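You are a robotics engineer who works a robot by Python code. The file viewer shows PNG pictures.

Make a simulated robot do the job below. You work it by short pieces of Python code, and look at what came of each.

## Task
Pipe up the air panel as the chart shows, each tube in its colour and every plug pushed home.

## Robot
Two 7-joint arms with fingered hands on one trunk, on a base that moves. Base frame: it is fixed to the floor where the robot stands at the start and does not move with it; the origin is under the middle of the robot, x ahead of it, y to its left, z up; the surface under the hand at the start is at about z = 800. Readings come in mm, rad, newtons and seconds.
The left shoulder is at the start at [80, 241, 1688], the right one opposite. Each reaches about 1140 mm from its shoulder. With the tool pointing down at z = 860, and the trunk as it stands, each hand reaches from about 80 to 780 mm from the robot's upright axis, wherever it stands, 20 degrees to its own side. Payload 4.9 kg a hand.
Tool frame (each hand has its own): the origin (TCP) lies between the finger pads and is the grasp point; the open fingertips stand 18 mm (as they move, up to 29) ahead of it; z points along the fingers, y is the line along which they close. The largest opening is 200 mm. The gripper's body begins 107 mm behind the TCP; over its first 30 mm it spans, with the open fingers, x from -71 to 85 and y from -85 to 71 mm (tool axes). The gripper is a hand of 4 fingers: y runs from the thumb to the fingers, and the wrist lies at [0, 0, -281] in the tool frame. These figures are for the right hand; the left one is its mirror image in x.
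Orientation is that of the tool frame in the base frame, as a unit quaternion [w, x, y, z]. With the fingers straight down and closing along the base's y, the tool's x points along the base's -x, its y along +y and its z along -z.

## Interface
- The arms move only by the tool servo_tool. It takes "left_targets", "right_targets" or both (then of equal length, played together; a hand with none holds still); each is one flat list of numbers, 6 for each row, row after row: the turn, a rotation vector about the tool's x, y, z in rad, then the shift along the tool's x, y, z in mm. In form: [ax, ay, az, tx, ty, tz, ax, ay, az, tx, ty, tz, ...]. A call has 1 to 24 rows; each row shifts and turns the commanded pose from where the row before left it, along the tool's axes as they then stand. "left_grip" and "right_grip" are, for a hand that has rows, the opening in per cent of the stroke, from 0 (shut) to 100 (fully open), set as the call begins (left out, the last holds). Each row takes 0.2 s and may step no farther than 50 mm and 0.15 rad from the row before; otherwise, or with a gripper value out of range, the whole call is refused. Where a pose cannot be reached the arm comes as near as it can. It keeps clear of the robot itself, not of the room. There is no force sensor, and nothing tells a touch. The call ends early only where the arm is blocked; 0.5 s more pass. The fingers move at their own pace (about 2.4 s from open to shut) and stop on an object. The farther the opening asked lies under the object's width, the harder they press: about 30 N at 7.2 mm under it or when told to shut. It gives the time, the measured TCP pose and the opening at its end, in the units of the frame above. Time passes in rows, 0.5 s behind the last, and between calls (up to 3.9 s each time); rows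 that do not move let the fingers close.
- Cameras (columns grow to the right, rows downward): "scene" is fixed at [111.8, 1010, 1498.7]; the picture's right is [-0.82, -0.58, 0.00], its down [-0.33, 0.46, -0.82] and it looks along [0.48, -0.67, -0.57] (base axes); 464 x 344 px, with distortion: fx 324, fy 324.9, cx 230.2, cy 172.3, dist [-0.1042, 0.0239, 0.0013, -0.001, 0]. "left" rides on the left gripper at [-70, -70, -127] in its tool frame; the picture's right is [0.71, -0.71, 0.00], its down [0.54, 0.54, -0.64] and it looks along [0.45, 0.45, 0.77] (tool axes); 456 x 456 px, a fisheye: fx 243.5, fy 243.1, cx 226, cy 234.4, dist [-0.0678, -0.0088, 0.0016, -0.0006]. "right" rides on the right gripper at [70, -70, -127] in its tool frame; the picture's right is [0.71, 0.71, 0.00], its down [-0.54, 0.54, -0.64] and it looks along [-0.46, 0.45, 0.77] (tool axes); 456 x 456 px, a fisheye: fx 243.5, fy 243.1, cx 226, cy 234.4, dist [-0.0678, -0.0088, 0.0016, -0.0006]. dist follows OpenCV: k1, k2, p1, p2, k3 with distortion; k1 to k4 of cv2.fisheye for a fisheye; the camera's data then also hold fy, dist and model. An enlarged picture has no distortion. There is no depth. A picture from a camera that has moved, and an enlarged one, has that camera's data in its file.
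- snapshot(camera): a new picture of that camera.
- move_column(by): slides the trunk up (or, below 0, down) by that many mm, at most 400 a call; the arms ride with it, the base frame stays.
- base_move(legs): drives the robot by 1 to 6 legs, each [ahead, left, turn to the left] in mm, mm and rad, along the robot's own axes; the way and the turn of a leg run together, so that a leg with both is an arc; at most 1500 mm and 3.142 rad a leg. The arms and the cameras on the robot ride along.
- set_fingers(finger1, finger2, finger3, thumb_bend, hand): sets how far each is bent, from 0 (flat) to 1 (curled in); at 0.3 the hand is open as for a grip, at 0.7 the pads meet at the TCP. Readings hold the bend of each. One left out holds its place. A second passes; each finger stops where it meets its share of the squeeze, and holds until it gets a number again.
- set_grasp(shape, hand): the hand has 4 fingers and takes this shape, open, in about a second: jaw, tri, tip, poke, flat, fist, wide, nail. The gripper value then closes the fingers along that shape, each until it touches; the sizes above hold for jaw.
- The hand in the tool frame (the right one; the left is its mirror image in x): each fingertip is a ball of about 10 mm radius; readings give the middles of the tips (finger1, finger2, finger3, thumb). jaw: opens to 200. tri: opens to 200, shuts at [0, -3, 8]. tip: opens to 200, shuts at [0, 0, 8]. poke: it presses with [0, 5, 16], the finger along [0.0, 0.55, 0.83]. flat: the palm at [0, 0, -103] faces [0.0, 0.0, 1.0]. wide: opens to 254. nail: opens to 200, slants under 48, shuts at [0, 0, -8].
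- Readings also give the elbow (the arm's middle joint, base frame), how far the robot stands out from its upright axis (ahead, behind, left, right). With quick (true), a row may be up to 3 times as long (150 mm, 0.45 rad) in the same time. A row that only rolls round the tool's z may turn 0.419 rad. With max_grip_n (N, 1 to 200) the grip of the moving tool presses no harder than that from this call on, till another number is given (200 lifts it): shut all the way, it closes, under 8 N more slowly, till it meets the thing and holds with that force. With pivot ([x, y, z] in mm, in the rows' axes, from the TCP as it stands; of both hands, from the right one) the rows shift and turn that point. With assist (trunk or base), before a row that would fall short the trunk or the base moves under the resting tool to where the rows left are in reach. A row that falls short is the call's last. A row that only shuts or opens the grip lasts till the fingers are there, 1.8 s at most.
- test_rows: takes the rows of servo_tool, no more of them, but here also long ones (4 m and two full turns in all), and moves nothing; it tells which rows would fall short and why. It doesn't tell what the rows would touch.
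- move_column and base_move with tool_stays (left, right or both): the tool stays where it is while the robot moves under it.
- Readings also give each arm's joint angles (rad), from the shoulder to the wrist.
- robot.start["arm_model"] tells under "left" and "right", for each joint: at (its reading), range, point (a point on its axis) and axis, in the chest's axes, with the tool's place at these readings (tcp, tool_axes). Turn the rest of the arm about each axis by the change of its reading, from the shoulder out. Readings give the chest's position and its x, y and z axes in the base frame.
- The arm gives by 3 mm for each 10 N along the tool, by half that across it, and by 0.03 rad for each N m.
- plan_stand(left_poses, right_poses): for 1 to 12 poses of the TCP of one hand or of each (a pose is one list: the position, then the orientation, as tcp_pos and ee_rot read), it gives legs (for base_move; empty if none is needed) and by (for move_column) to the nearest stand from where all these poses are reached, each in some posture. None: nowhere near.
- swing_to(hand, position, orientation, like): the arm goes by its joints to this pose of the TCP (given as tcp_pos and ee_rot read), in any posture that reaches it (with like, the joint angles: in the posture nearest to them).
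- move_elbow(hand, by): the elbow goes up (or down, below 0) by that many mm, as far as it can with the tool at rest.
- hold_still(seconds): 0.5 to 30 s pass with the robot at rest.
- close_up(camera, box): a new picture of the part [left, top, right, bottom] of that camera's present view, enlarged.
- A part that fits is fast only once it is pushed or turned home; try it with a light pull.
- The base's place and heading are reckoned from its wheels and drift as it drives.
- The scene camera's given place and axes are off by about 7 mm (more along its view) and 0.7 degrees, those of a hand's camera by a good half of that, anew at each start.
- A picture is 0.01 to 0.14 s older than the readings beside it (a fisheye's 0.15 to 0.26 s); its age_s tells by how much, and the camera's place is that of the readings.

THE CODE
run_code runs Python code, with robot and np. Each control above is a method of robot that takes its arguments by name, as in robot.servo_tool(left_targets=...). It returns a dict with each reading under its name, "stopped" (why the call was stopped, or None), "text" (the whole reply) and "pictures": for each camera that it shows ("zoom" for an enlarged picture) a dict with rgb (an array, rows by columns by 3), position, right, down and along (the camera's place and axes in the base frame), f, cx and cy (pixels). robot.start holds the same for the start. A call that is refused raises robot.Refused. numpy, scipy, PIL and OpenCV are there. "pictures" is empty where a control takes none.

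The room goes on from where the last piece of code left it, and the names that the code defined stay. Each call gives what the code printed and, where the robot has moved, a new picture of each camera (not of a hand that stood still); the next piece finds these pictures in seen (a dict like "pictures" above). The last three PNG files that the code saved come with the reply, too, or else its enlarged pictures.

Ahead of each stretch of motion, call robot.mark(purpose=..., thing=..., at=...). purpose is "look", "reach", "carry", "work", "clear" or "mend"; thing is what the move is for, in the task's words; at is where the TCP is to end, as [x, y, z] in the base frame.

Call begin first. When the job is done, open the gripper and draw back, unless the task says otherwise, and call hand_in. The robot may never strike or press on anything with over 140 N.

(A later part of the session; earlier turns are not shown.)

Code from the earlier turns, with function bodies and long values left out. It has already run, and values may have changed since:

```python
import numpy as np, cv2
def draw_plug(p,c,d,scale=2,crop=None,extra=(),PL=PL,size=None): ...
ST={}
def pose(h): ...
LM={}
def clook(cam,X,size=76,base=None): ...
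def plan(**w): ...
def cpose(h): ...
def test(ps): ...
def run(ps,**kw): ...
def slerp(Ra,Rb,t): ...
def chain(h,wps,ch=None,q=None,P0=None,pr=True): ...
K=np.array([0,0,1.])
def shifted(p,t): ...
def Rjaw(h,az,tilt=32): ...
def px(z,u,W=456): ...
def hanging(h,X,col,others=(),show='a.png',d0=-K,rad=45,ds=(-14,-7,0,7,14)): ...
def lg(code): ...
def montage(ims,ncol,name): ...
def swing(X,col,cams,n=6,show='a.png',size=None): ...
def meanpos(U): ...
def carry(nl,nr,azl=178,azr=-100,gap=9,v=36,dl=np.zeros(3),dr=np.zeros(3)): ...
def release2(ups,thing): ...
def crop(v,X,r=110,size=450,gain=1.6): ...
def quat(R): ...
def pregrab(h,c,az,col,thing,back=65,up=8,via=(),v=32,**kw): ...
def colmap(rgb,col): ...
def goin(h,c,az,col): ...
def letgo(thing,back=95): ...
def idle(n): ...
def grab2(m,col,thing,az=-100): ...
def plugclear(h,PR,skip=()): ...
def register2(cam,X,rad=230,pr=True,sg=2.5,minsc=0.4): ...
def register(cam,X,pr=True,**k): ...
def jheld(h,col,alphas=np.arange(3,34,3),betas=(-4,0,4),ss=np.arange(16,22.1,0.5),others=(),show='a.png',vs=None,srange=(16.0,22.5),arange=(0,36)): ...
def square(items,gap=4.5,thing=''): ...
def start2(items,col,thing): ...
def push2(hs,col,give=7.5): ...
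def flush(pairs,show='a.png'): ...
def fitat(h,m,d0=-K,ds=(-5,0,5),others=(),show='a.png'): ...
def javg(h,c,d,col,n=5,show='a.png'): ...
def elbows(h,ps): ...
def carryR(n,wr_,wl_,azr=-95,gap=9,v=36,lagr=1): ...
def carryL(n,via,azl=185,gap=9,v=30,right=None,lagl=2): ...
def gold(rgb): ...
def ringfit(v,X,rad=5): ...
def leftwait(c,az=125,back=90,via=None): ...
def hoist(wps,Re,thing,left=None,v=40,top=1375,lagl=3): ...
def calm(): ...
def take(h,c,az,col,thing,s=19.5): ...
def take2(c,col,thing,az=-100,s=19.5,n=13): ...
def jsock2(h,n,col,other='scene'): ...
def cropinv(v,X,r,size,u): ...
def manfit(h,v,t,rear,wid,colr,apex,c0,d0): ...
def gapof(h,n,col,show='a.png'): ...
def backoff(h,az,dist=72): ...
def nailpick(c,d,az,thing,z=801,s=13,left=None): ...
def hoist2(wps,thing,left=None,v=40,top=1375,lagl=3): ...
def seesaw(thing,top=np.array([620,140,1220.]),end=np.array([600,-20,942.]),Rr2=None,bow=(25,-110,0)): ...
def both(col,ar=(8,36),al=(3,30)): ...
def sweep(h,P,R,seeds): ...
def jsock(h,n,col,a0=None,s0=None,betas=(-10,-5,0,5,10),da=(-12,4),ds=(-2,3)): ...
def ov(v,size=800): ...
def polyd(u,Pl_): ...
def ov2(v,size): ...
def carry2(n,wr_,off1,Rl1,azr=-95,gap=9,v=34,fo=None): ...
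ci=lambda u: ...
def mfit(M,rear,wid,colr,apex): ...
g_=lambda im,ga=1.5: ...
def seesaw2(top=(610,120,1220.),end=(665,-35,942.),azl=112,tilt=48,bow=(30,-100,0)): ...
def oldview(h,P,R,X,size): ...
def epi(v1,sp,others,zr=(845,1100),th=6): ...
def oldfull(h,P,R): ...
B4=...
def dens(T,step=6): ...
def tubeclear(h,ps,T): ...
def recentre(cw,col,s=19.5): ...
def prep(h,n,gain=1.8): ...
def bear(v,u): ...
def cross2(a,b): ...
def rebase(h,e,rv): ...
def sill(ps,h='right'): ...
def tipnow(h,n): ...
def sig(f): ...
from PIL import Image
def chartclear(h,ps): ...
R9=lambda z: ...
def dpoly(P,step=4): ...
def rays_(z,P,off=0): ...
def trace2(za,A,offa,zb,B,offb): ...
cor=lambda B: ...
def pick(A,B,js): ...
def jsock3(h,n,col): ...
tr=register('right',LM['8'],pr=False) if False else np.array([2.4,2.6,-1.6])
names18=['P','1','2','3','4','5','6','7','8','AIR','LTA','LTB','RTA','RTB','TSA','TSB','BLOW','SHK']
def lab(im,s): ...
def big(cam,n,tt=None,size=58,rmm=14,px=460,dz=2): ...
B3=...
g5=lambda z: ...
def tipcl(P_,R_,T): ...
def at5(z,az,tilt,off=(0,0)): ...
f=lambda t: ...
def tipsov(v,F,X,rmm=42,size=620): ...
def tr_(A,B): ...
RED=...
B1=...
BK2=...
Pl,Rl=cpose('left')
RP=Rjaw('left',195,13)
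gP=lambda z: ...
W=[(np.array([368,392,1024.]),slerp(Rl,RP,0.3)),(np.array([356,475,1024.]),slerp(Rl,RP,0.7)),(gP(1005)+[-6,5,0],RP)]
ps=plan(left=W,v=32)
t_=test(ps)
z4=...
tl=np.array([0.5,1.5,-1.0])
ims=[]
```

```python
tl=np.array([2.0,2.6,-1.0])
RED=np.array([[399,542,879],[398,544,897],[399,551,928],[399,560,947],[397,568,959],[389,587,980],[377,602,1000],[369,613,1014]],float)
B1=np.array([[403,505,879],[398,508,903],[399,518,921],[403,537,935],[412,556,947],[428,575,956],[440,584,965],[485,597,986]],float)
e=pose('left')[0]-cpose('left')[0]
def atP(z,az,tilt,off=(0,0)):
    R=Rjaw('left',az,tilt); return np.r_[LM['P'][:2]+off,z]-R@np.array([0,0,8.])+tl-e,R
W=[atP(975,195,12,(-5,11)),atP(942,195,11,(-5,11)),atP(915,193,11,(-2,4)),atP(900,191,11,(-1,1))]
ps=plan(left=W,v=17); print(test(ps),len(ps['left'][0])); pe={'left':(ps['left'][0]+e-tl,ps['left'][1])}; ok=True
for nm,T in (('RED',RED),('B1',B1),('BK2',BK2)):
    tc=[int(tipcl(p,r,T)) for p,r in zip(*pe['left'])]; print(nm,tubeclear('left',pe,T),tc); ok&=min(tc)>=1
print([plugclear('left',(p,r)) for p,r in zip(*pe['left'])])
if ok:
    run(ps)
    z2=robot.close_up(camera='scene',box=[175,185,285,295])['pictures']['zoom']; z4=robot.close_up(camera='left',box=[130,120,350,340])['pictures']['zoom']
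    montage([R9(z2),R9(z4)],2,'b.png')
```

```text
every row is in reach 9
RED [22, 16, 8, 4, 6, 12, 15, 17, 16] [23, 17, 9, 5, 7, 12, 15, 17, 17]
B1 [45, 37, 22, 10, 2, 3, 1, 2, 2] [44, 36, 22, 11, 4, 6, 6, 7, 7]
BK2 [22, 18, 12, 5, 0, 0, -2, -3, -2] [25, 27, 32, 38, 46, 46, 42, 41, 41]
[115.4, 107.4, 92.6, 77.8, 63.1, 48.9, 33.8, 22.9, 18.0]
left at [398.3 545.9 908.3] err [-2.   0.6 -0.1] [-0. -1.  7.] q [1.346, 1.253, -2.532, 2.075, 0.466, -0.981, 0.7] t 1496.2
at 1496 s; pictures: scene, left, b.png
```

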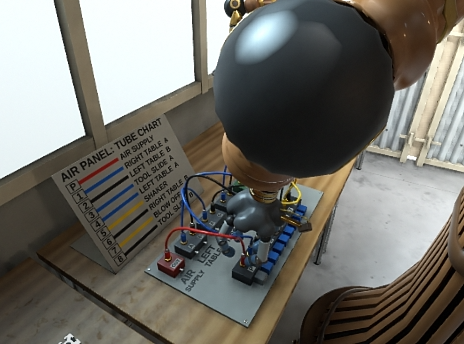

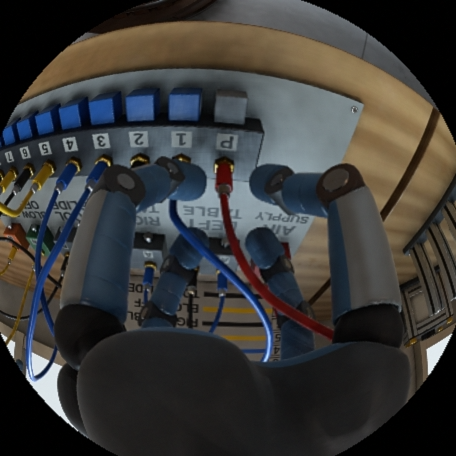

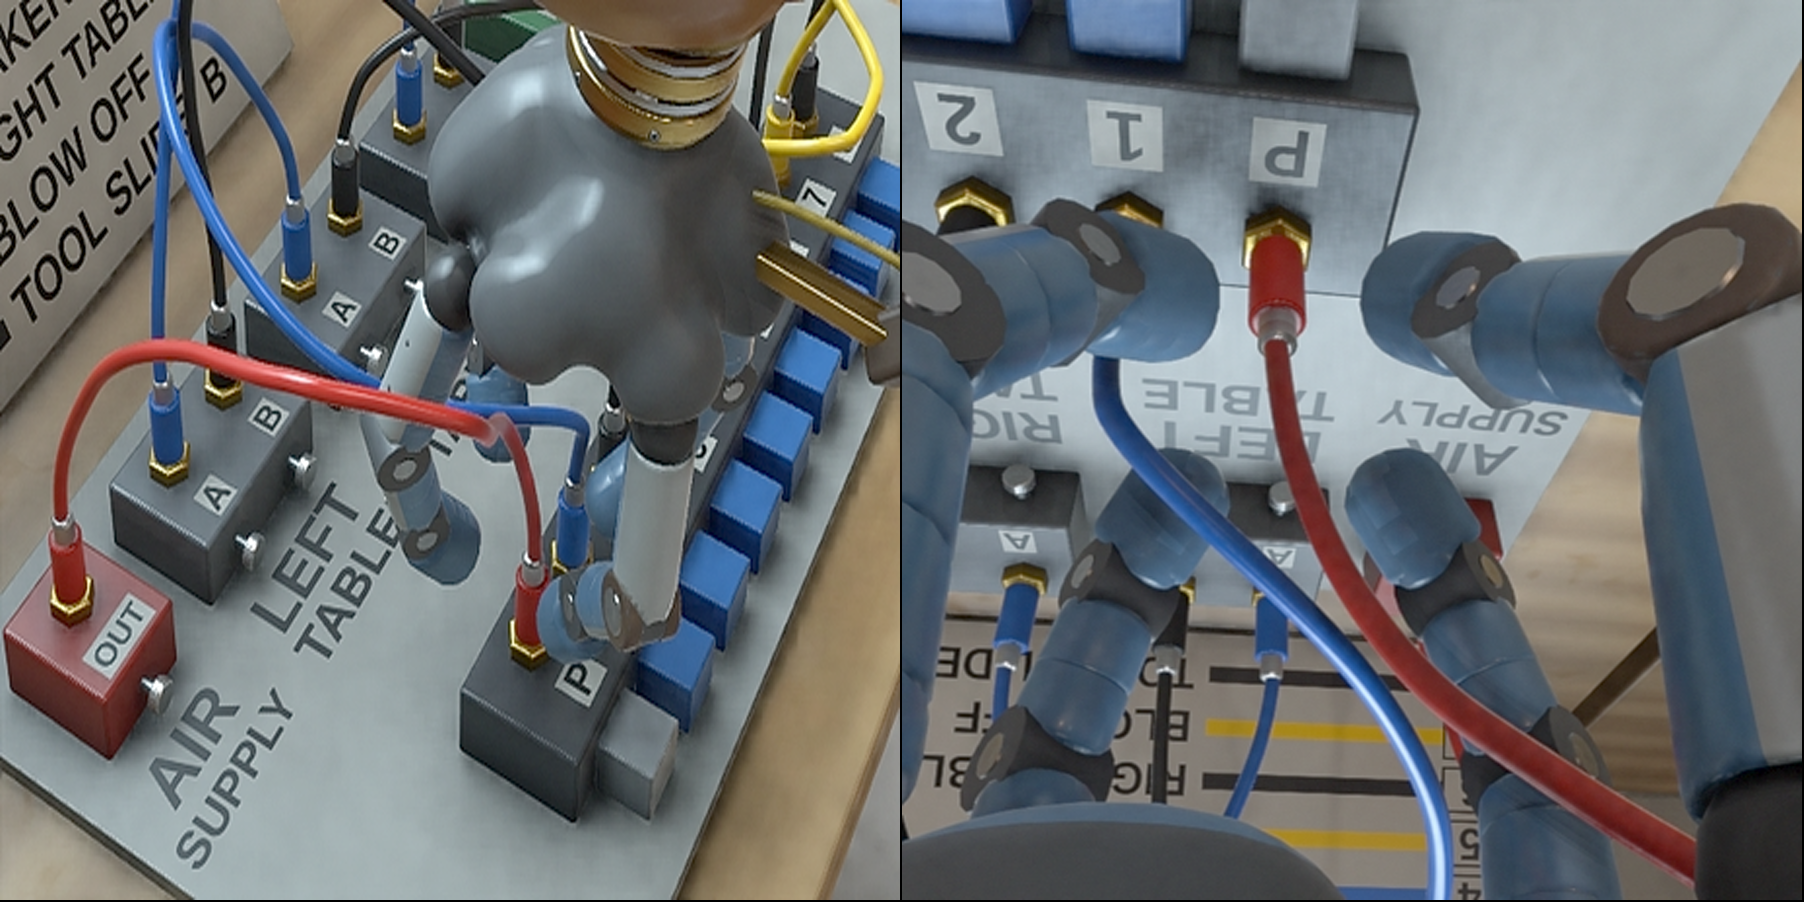

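```python
v=clook('left',LM['P']+[0,0,10],76); im0=g_(draw_plug(shifted(v,tl),LM['P']+0.8*K,-K,3,24,size=600,extra=[LM['P']]))
e=pose('left')[0]-cpose('left')[0]; tl=np.array([1.3,2.0,-1.0])
W=[atP(885,189,11,(0,0.5)),atP(865.5,188,11)]
ps=plan(left=W,v=12); print(test(ps),len(ps['left'][0])); pe={'left':(ps['left'][0]+e-tl,ps['left'][1])}
pc=[plugclear('left',(p,r)) for p,r in zip(*pe['left'])]; print(pc)
if min(pc)>0:
    run(ps,left_grip=15)
    vL=clook('left',LM['P']+[0,0,18],76); vS=clook('scene',LM['P']+[0,0,18],58)
    p_,R_=pose('left'); F=p_+np.array(ST['left_fingertips'])@R_.T; print((F.mean(0)-tl-LM['P']).round(1))
    montage([im0,g_(draw_plug(shifted(vL,tl),LM['P']+0.8*K,-K,3,30,size=600)),tipsov(vS,F-tl,LM['P']+18*K,size=600)],3,'a.png')
```

```text
every row is in reach 6
[19.2, 15.6, 10.8, 8.4, 6.5, 6.7]
left at [397.8 543.4 871.4] err [-3.4 -0.3 -1.1] [ 1. -2.  4.] q [1.375, 1.18, -2.539, 1.991, 0.442, -0.949, 0.593] t 1498.4
[-1.2 -0.9 19.9]
at 1498 s; pictures: scene, left, a.png
```

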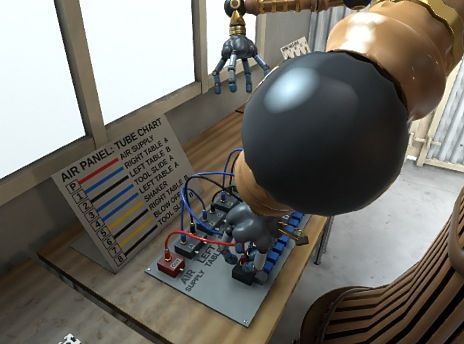

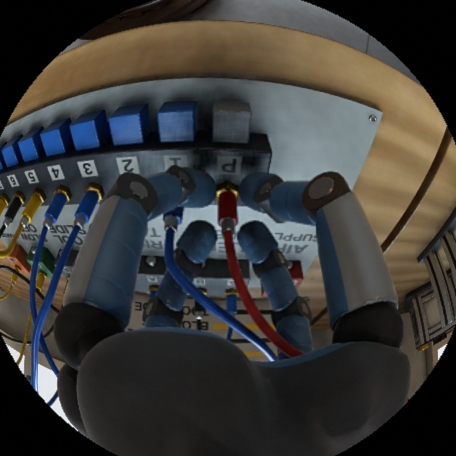

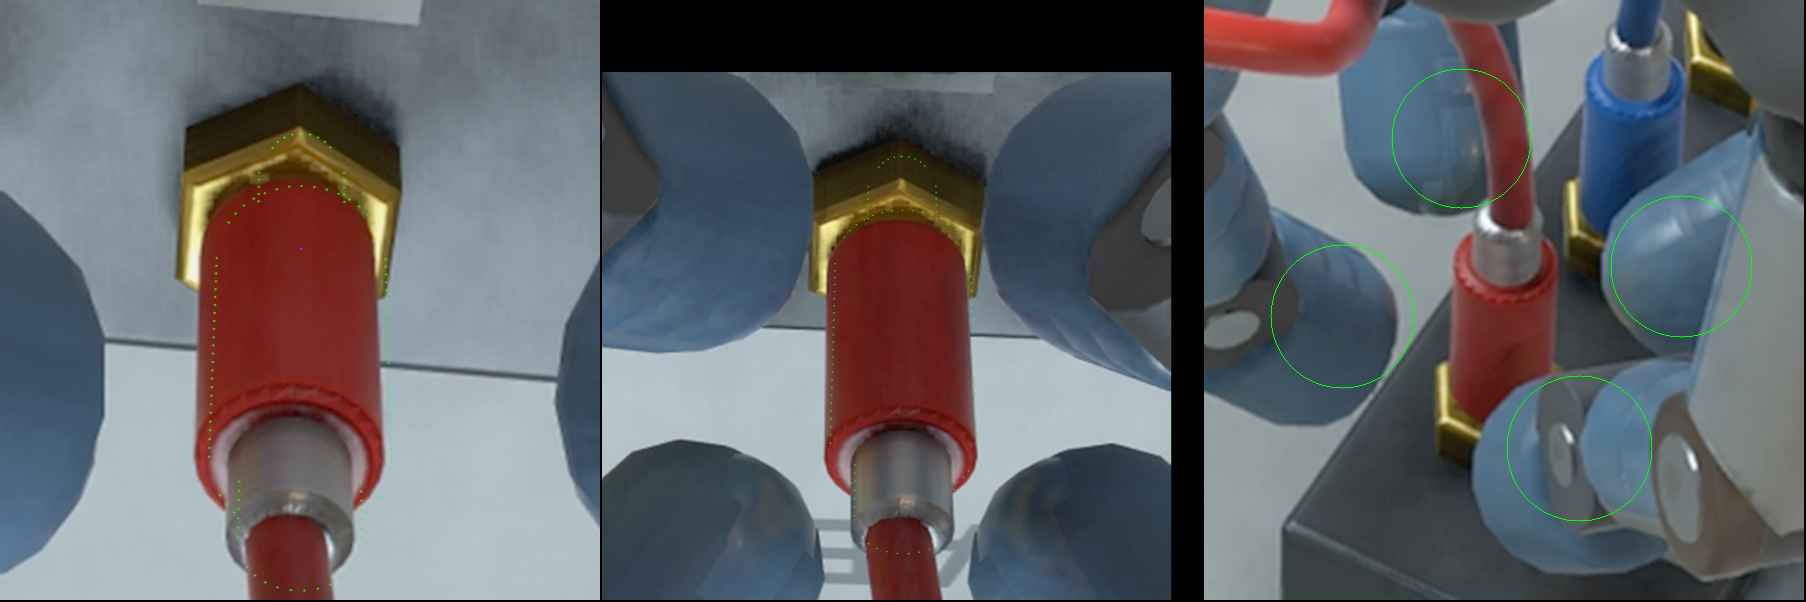

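```python
before=(shifted(clook('left',LM['P']+[0,0,10],76),tl),clook('scene',LM['P']+[0,0,14],58))
P0,R0=cpose('left'); e1=pose('left')[0]-P0
robot.mark(purpose='work',thing='red tube P-AIR SUPPLY: push plug home in P',at=(pose('left')[0]+[0,0,-1]).tolist())
run({'left':(np.array([P0]*3),np.array([R0]*3))},left_grip=0,max_grip_n=30)
print('offset change',(pose('left')[0]-P0-e1).round(1),ST['left_fingertips'],ST['left_gripper_width'])
vL=clook('left',LM['P']+[0,0,18],76); vS=clook('scene',LM['P']+[0,0,18],58)
montage([g_(draw_plug(shifted(vL,tl),LM['P']+0.8*K,-K,3,30,size=600)),g_(draw_plug(vS,LM['P'],-K,3,27,size=600)),g_(draw_plug(before[1],LM['P'],-K,3,27,size=600))],3,'a.png')
```

```text
left at [398.1 543.5 871.6] err [-3.1 -0.2 -0.9] [-2.  1.  2.] q [1.374, 1.18, -2.539, 1.99, 0.445, -0.949, 0.592] t 1500.6
offset change [0.3 0.1 0.2] [[-14.6, 0.0, 6.9], [0.1, 13.7, 8.5], [13.2, 0.5, 7.9], [0.8, -14.0, 7.5]] 9.3
at 1501 s; pictures: scene, left, a.png
```

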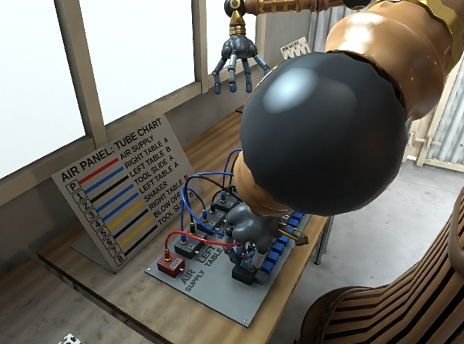

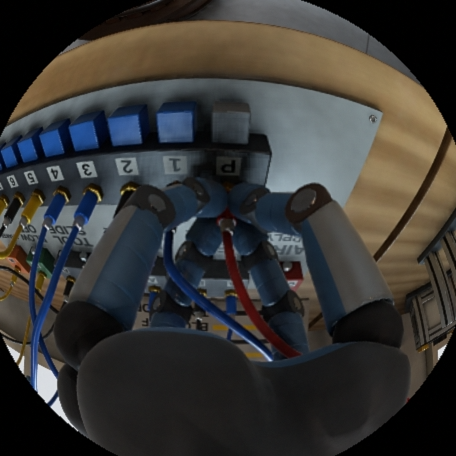

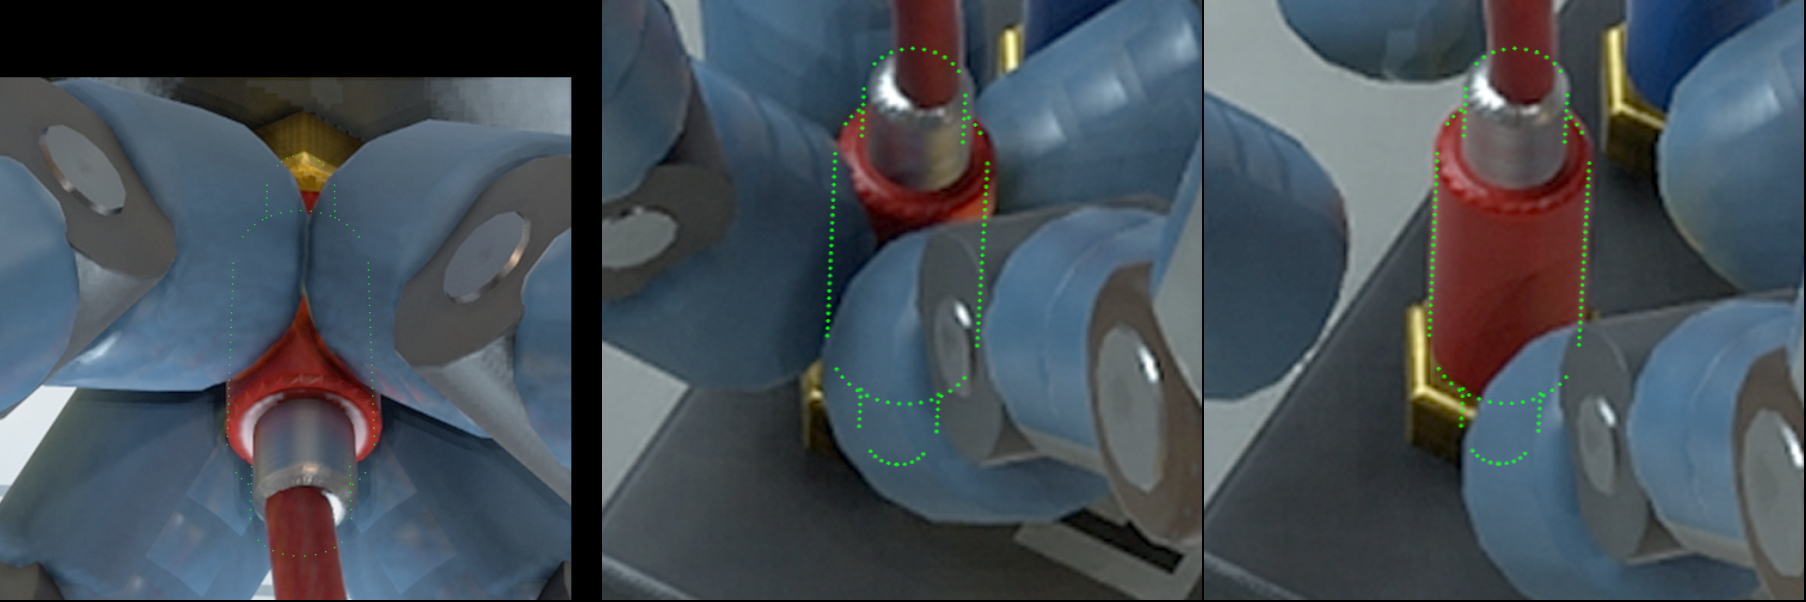

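```python
P0,R0=cpose('left'); z0=pose('left')[0].copy(); dd=np.array([1.2,0.1,-11.0])
W=[P0]+[P0+f*dd for f in(0.15,0.35,0.55,0.75,0.9,1)]
run({'left':(np.array(W),np.array([R0]*len(W)))},left_grip=0,max_grip_n=30)
gv=(pose('left')[0]-cpose('left')[0]-e1); print('moved',(pose('left')[0]-z0).round(1),'give',gv.round(1))
vS1=clook('scene',LM['P']+[0,0,14],58)
release2({'left':max(3,gv[2]-1.0)},'red tube P-AIR SUPPLY')
after=(shifted(clook('left',LM['P']+[0,0,10],76),tl),clook('scene',LM['P']+[0,0,14],58))
montage([g_(draw_plug(v,LM['P'],-K,3,27,size=600)) for v in(before[1],vS1,after[1])],3,'a.png')
montage([g_(draw_plug(v,LM['P'],-K,3,24,size=700)) for v in(before[0],after[0])],2,'b.png')
```

```text
left at [398.8 543.  869.9] err [-3.6 -0.8  8.4] [-1.  4.  1.] q [1.37, 1.175, -2.538, 1.979, 0.447, -0.946, 0.588] t 1501.9
moved [ 0.7 -0.5 -1.7] give [-0.2 -0.5  9.5]
left at [399.  544.4 870.6] err [-3.4  0.6  0.6] [1. 5. 2.] q [1.372, 1.176, -2.538, 1.984, 0.449, -0.951, 0.59] t 1502.7
left at [399.7 545.  871. ] err [-2.7  1.2  1. ] [0. 0. 4.] q [1.374, 1.175, -2.538, 1.984, 0.442, -0.949, 0.59] t 1504.9
at 1505 s; pictures: scene, left, a.png, b.png
```

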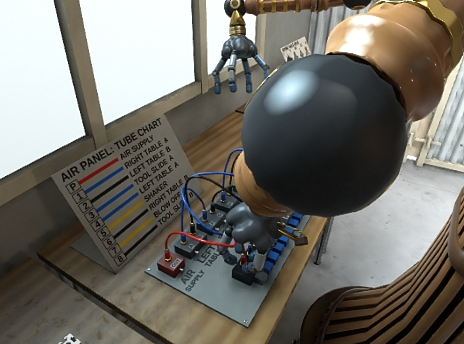

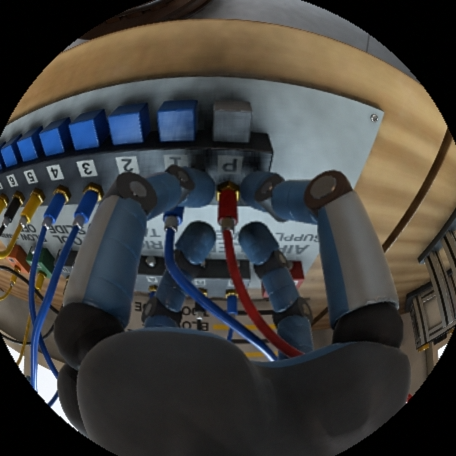

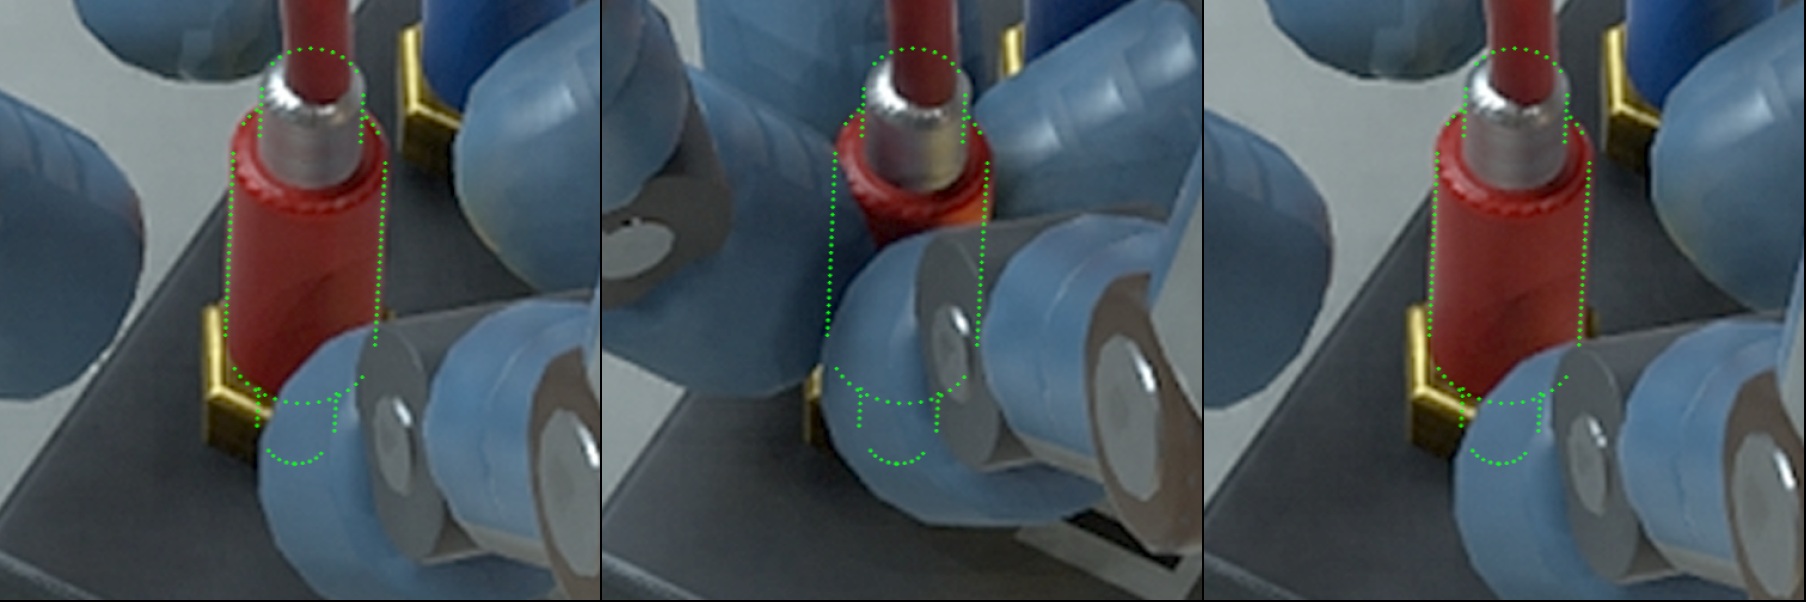

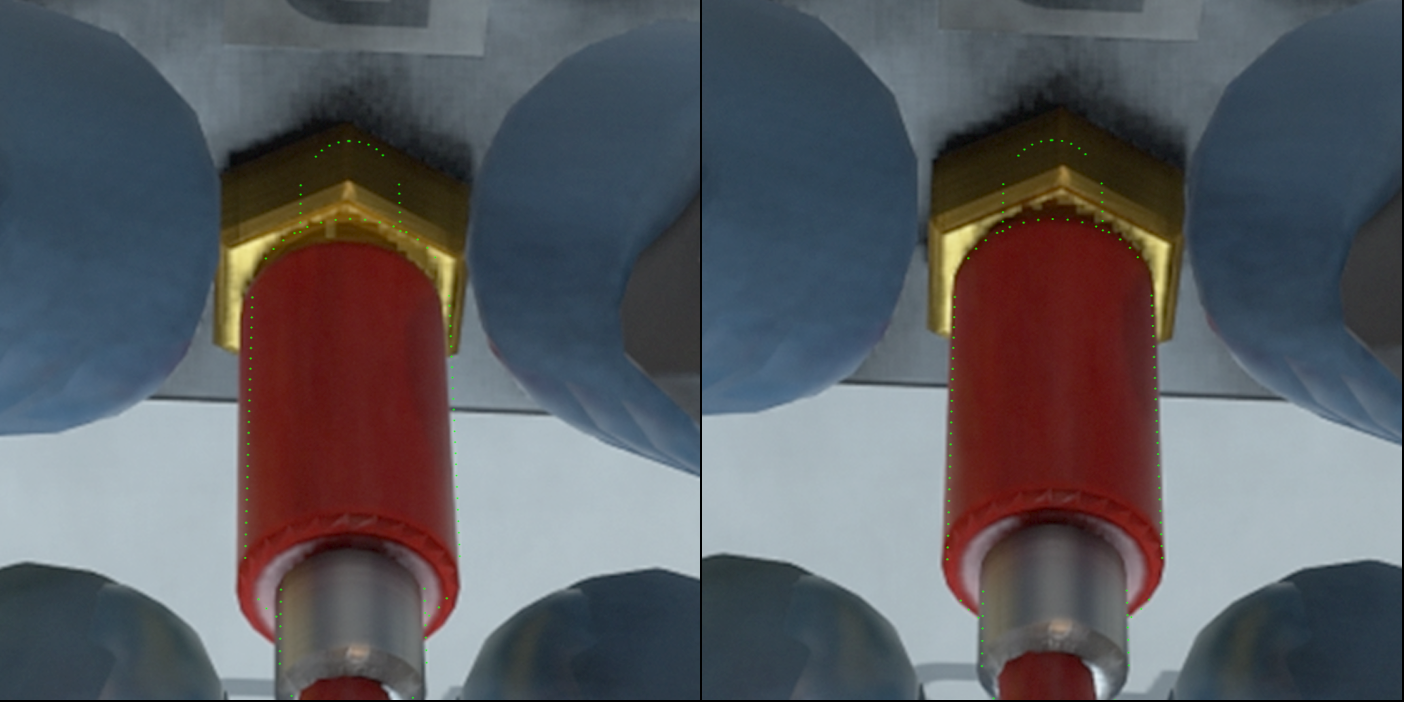

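```python
e=pose('left')[0]-cpose('left')[0]; tl=np.array([1.8,2.4,-1.0])
W=[atP(885,189,11,(0,0.5)),atP(915,193,11,(-2,4)),atP(942,195,11,(-5,11)),atP(975,195,12,(-5,11)),atP(1010,195,13,(-8,6))]
ps=plan(left=W,v=19); print(test(ps),len(ps['left'][0]))
robot.mark(purpose='clear',thing='red tube P-AIR SUPPLY',at=gP(1010).tolist()); run(ps,left_grip=24)
z2=robot.close_up(camera='scene',box=[155,165,305,315])['pictures']['zoom']; z4=robot.close_up(camera='left',box=[130,90,380,340])['pictures']['zoom']
montage([R9(z2),R9(z4)],2,'b.png')
montage([big('scene',n,px=380) for n in ['P','1','2','AIR','LTA','LTB','RTA','RTB','TSA','SHK']],5,'a.png')
montage([big('right',n,tr+[0,0,1],76,px=380) for n in ['P','1','2','AIR','LTA','LTB','RTA','RTB','TSA','SHK']],5,'c.png')
```

```text
every row is in reach 10
left at [ 390.7  550.2 1016.2] err [-3.4  1.   0.4] [-5.  2. -2.] q [1.48, 1.347, -2.412, 2.332, 0.532, -1.152, 0.688] t 1507.1
at 1507 s; pictures: scene, left, b.png, a.png, c.png
```

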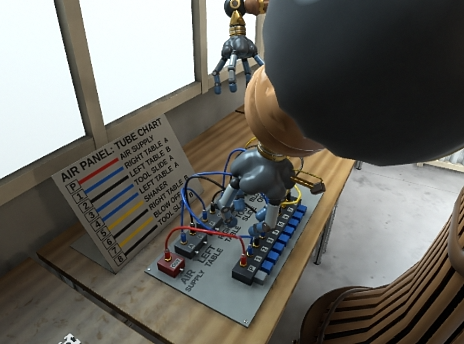

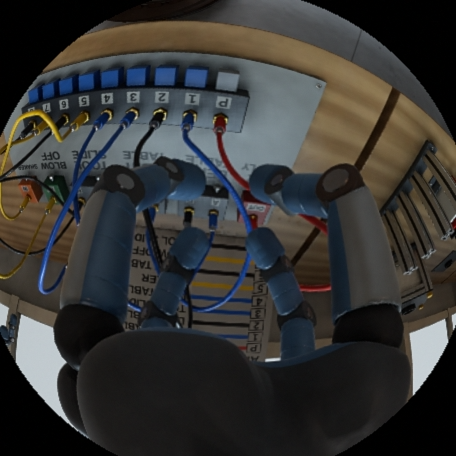

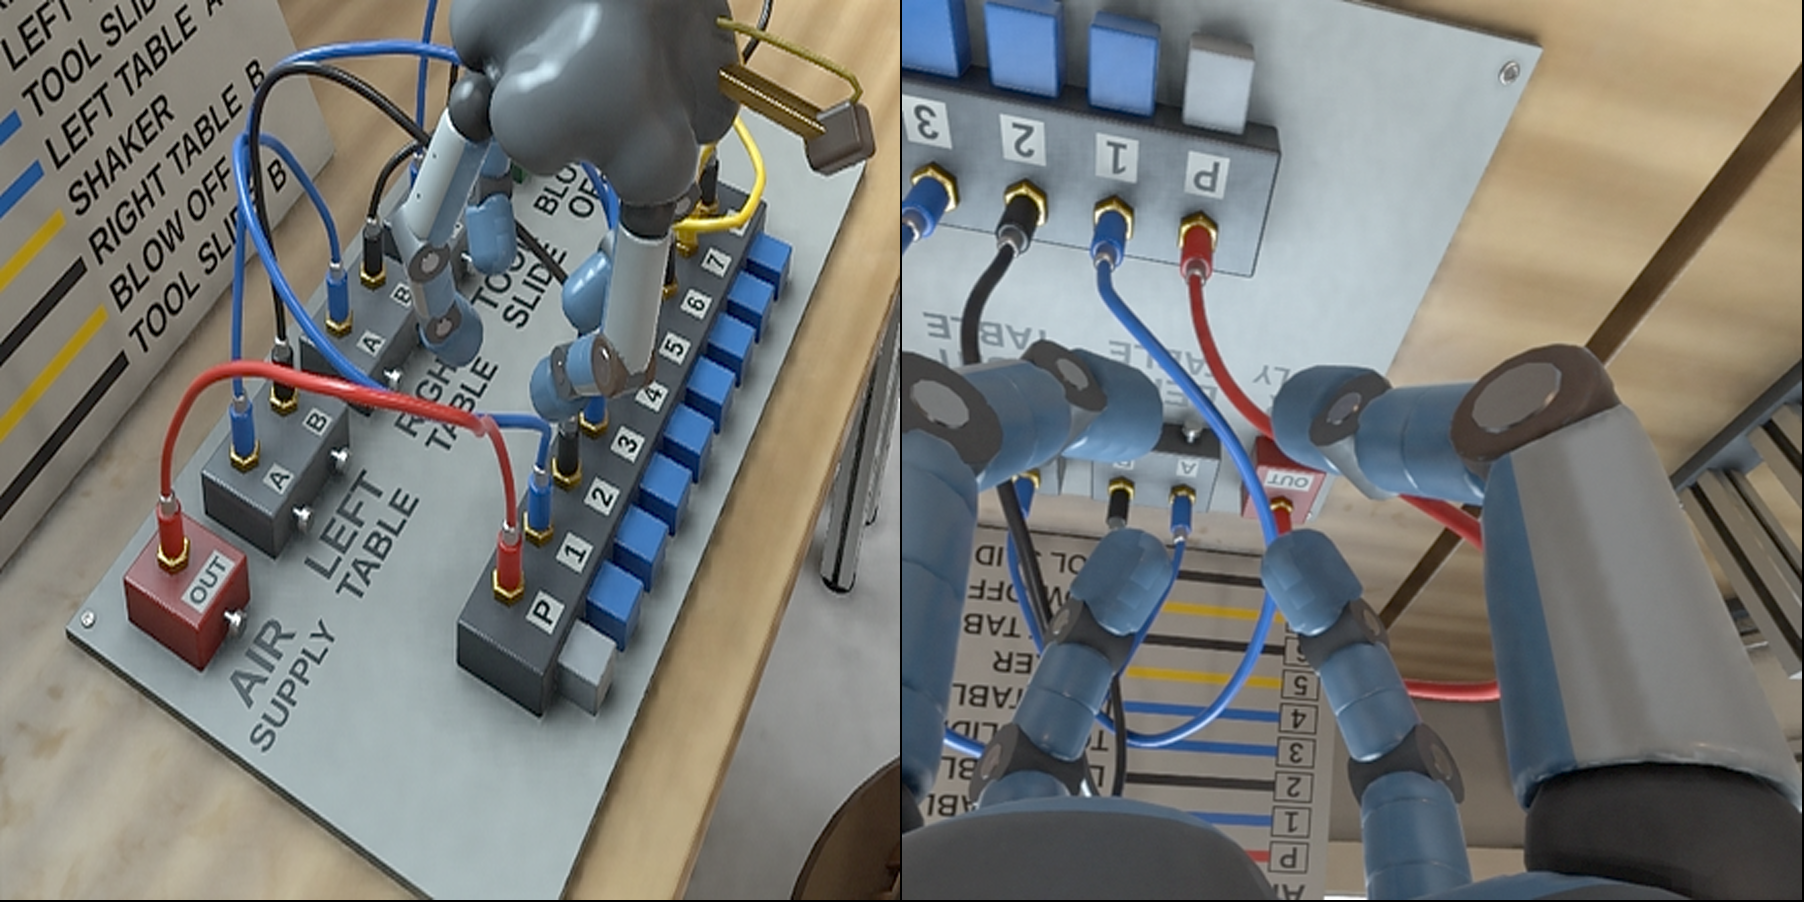

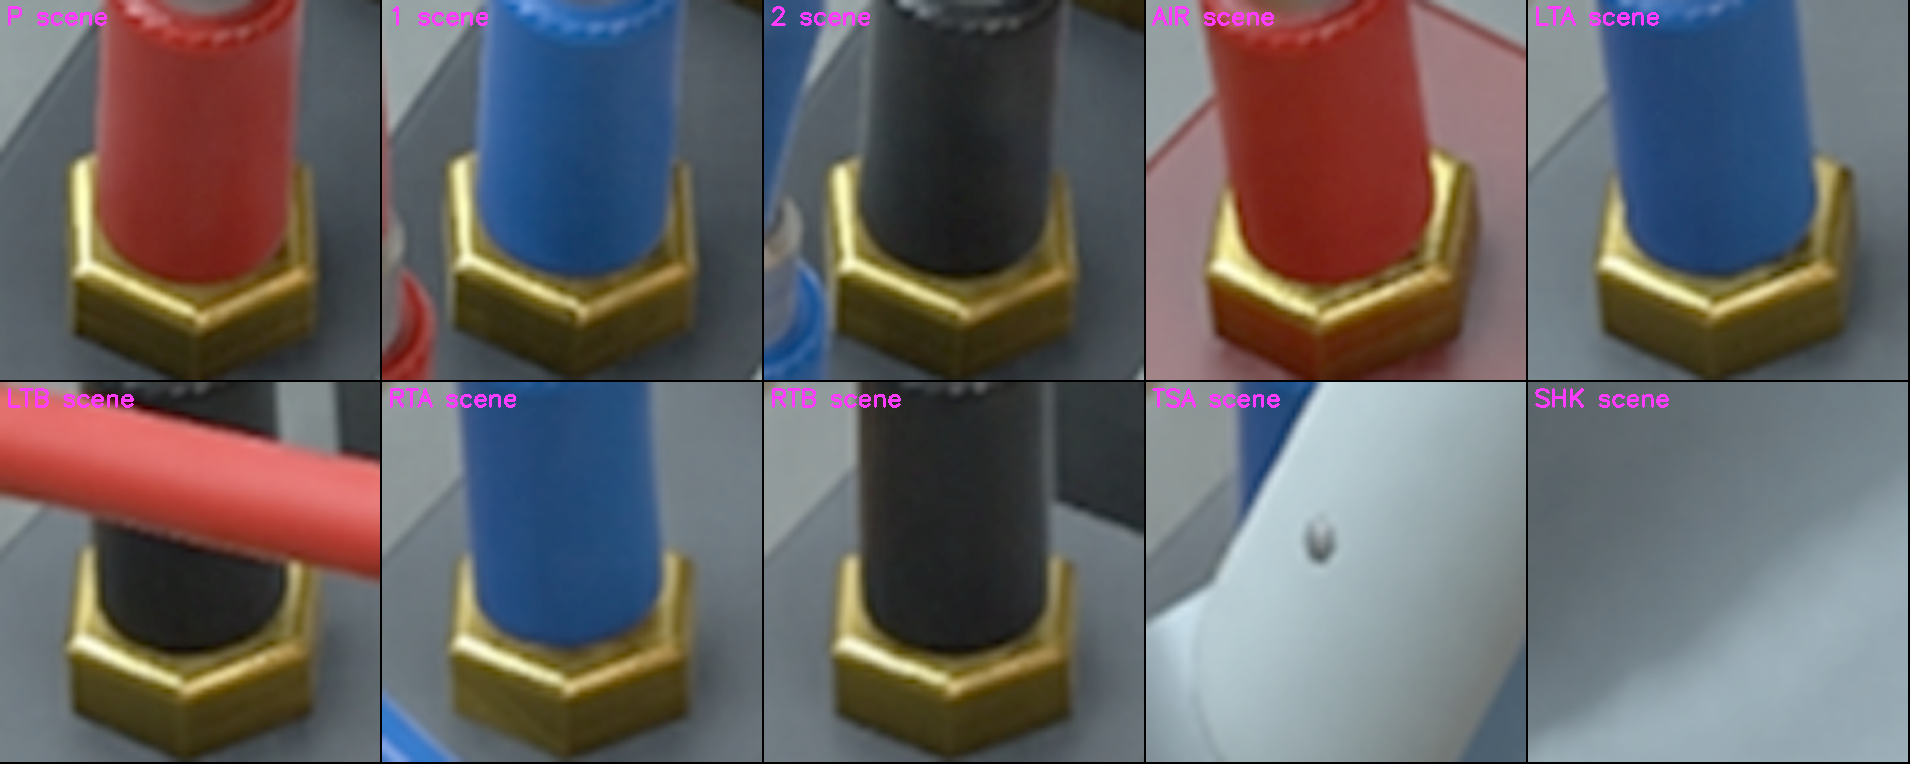

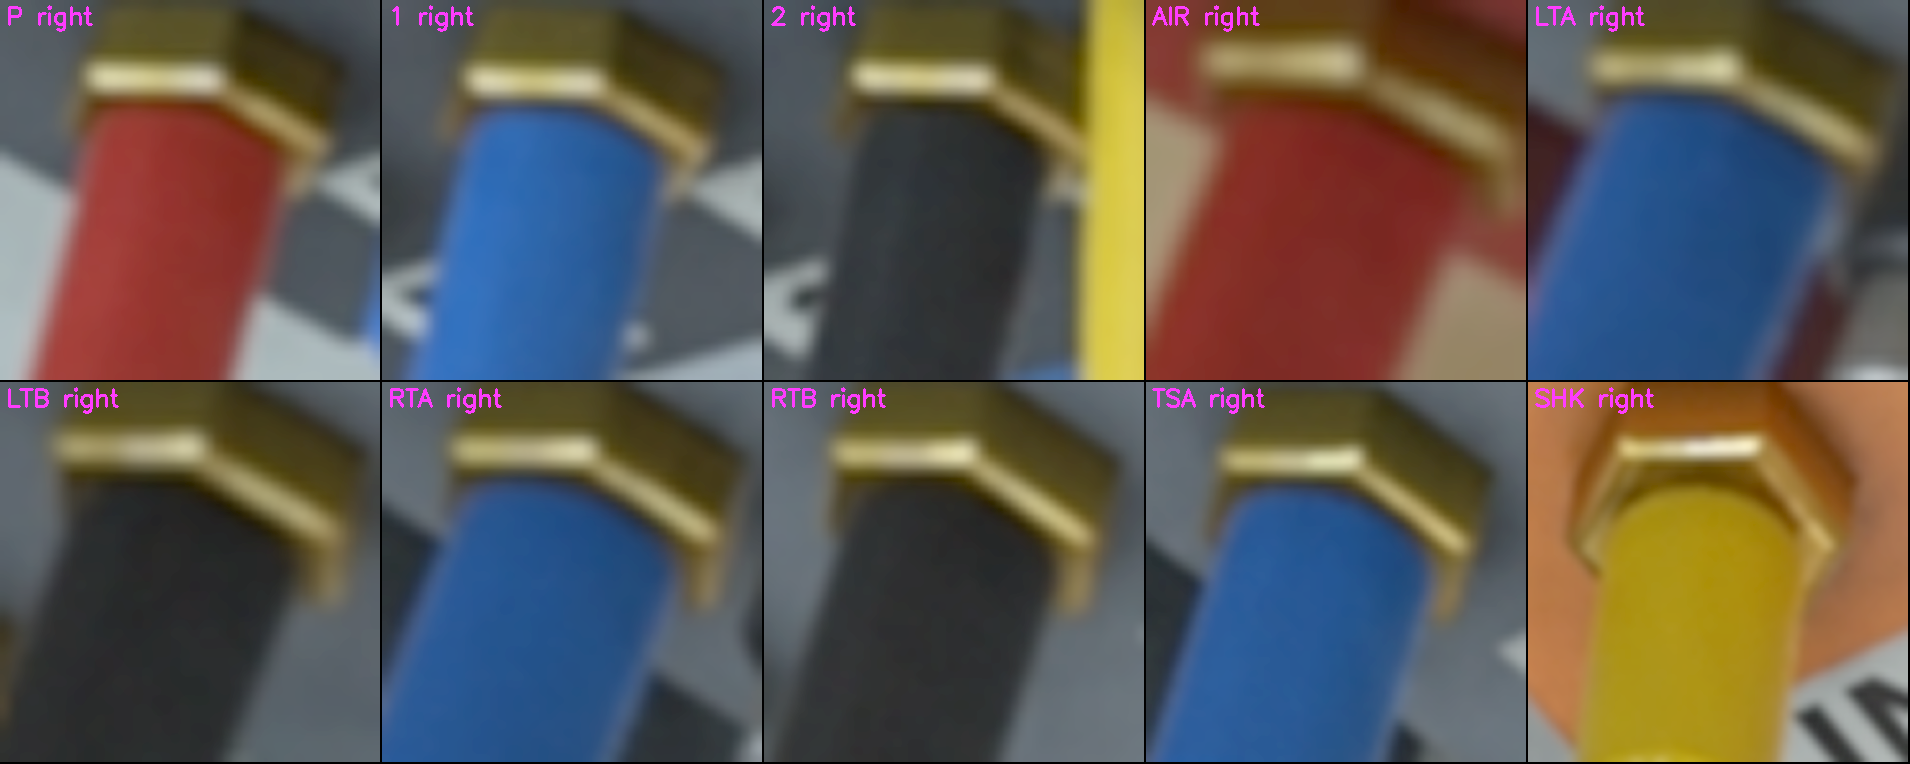

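```python
P0,R0=cpose('left'); Rf=Rjaw('left',190,6)
W=[(P0+[0,-2,60],R0),(np.array([405,555,1175.]),Rf)]
ps=plan(left=W,v=36); t_=test(ps); print(t_,elbows('left',ps))
if t_.startswith('every'):
    robot.mark(purpose='clear',thing='air panel',at=W[-1][0].tolist()); run(ps,left_grip=90)
print(ST['left_elbow'],ST['left_gripper_width'],ST['right_gripper_width'])
z1=robot.close_up(camera='scene',box=[40,125,330,335])['pictures']['zoom']; Image.fromarray(cv2.resize(g_(z1['rgb']),(1392,1044),interpolation=cv2.INTER_CUBIC)).save('a.png')
vl=robot.snapshot(camera='left')['pictures']['left']; z5=robot.close_up(camera='right',box=[85,115,275,305])['pictures']['zoom']
montage([R9(vl),R9(z5)],2,'b.png')
```

```text
every row is in reach (array([ 1.43,  1.65, -2.08,  2.47,  1.1 , -1.17,  0.52]), array([ 167.,  869., 1617.]))
left at [ 403.4  558.7 1175.2] err [-1.6  3.7  0.2] [ 1. -2. -0.] q [1.445, 1.667, -2.086, 2.496, 1.086, -1.161, 0.534] t 1508.8
[159.5, 869.6, 1621.8] 175.0 156.1
at 1509 s; pictures: scene, left, a.png, b.png
```

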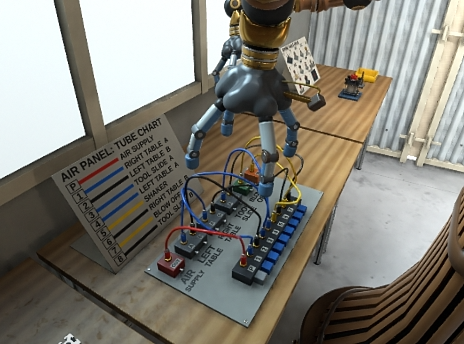

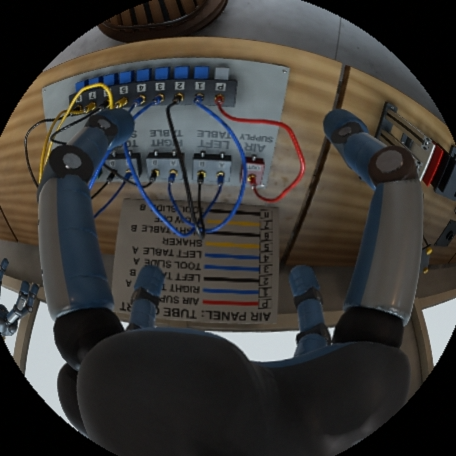

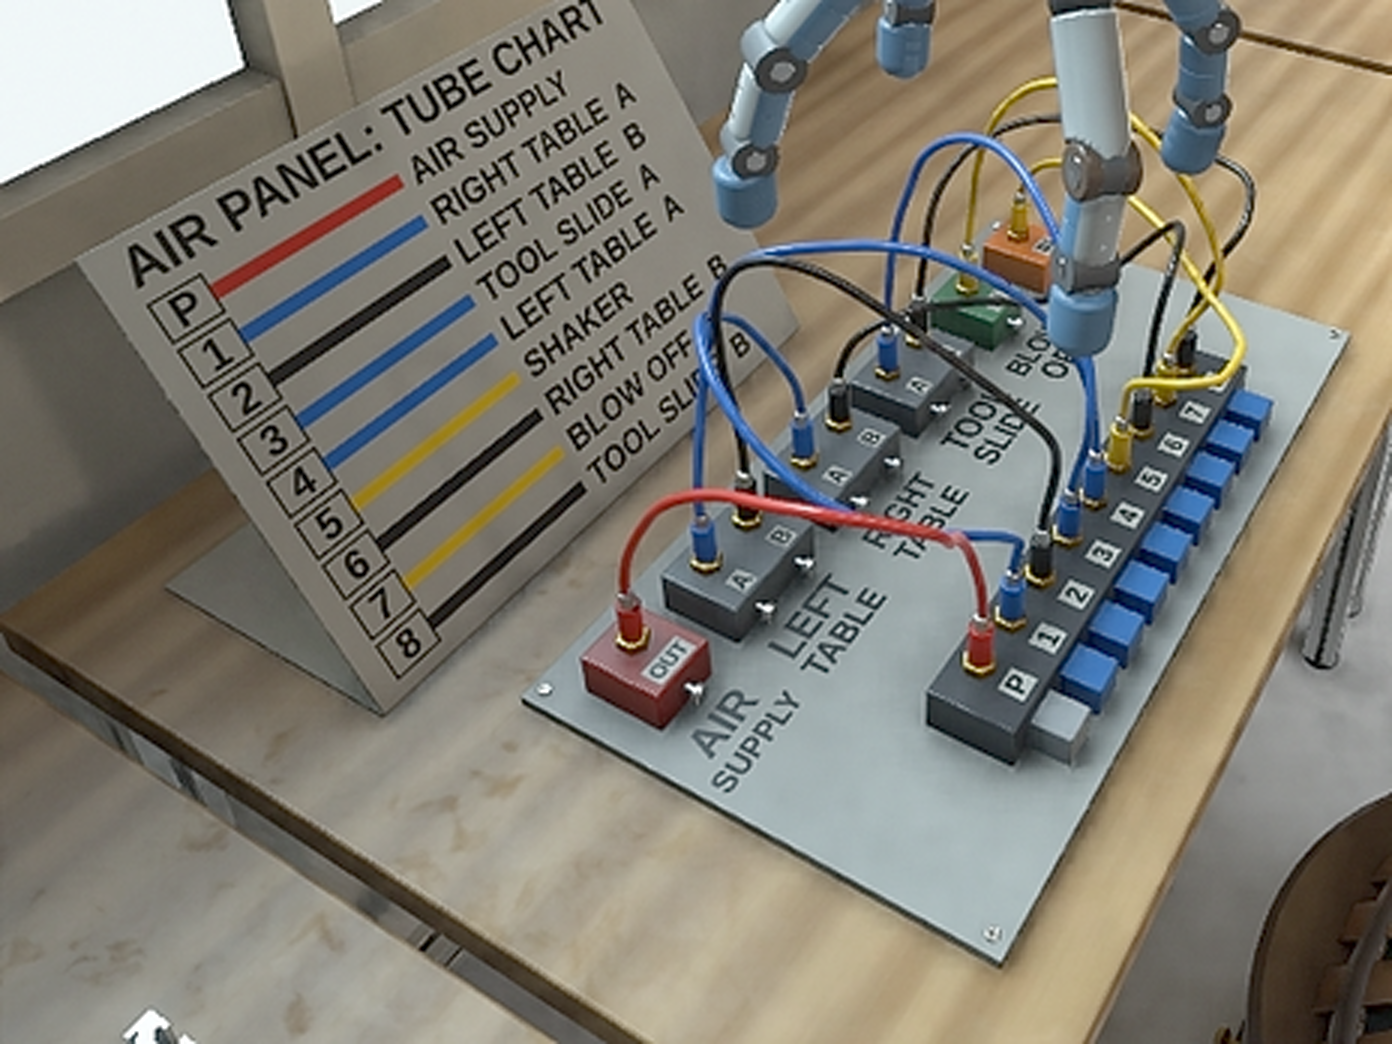

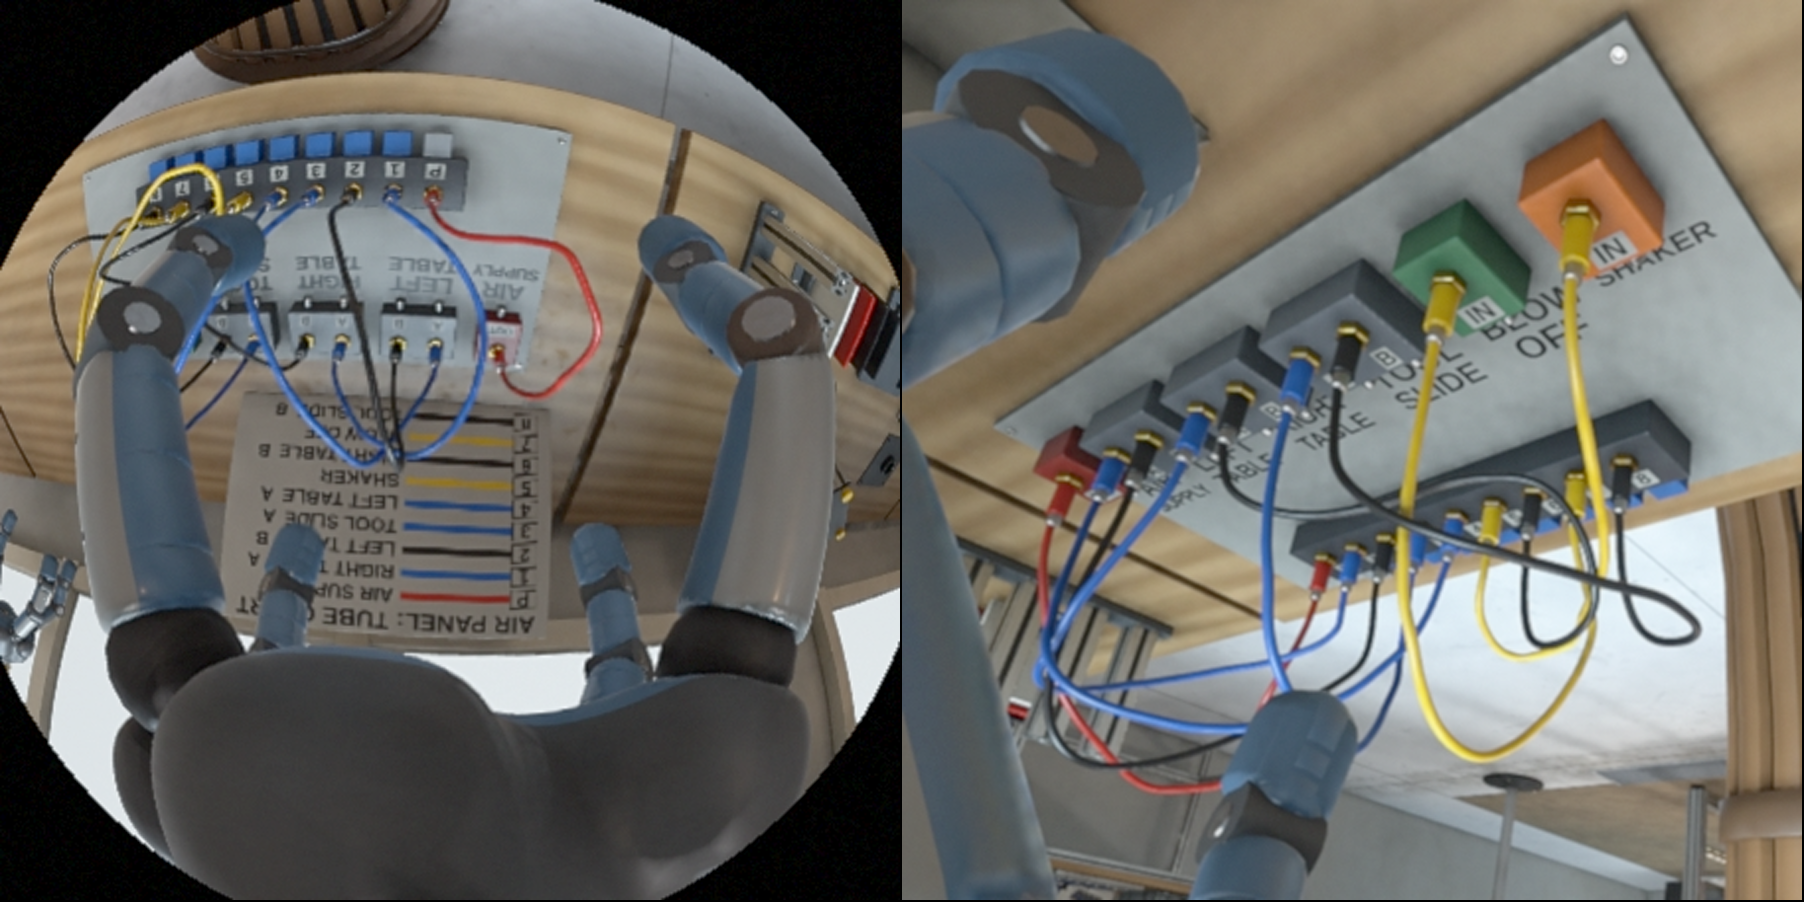

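```python
montage([big('right',n,tr+[0,0,1],76,rmm=17,px=320,dz=5) for n in names18],6,'a.png')
montage([big('scene',n,None,58,rmm=17,px=320,dz=5) for n in names18],6,'b.png')
print(ST['left_tcp_pos'],ST['right_tcp_pos'])
```

```text
[403.4, 558.7, 1175.2] [731.8, 68.5, 1101.4]
at 1509 s; pictures: a.png, b.png
```

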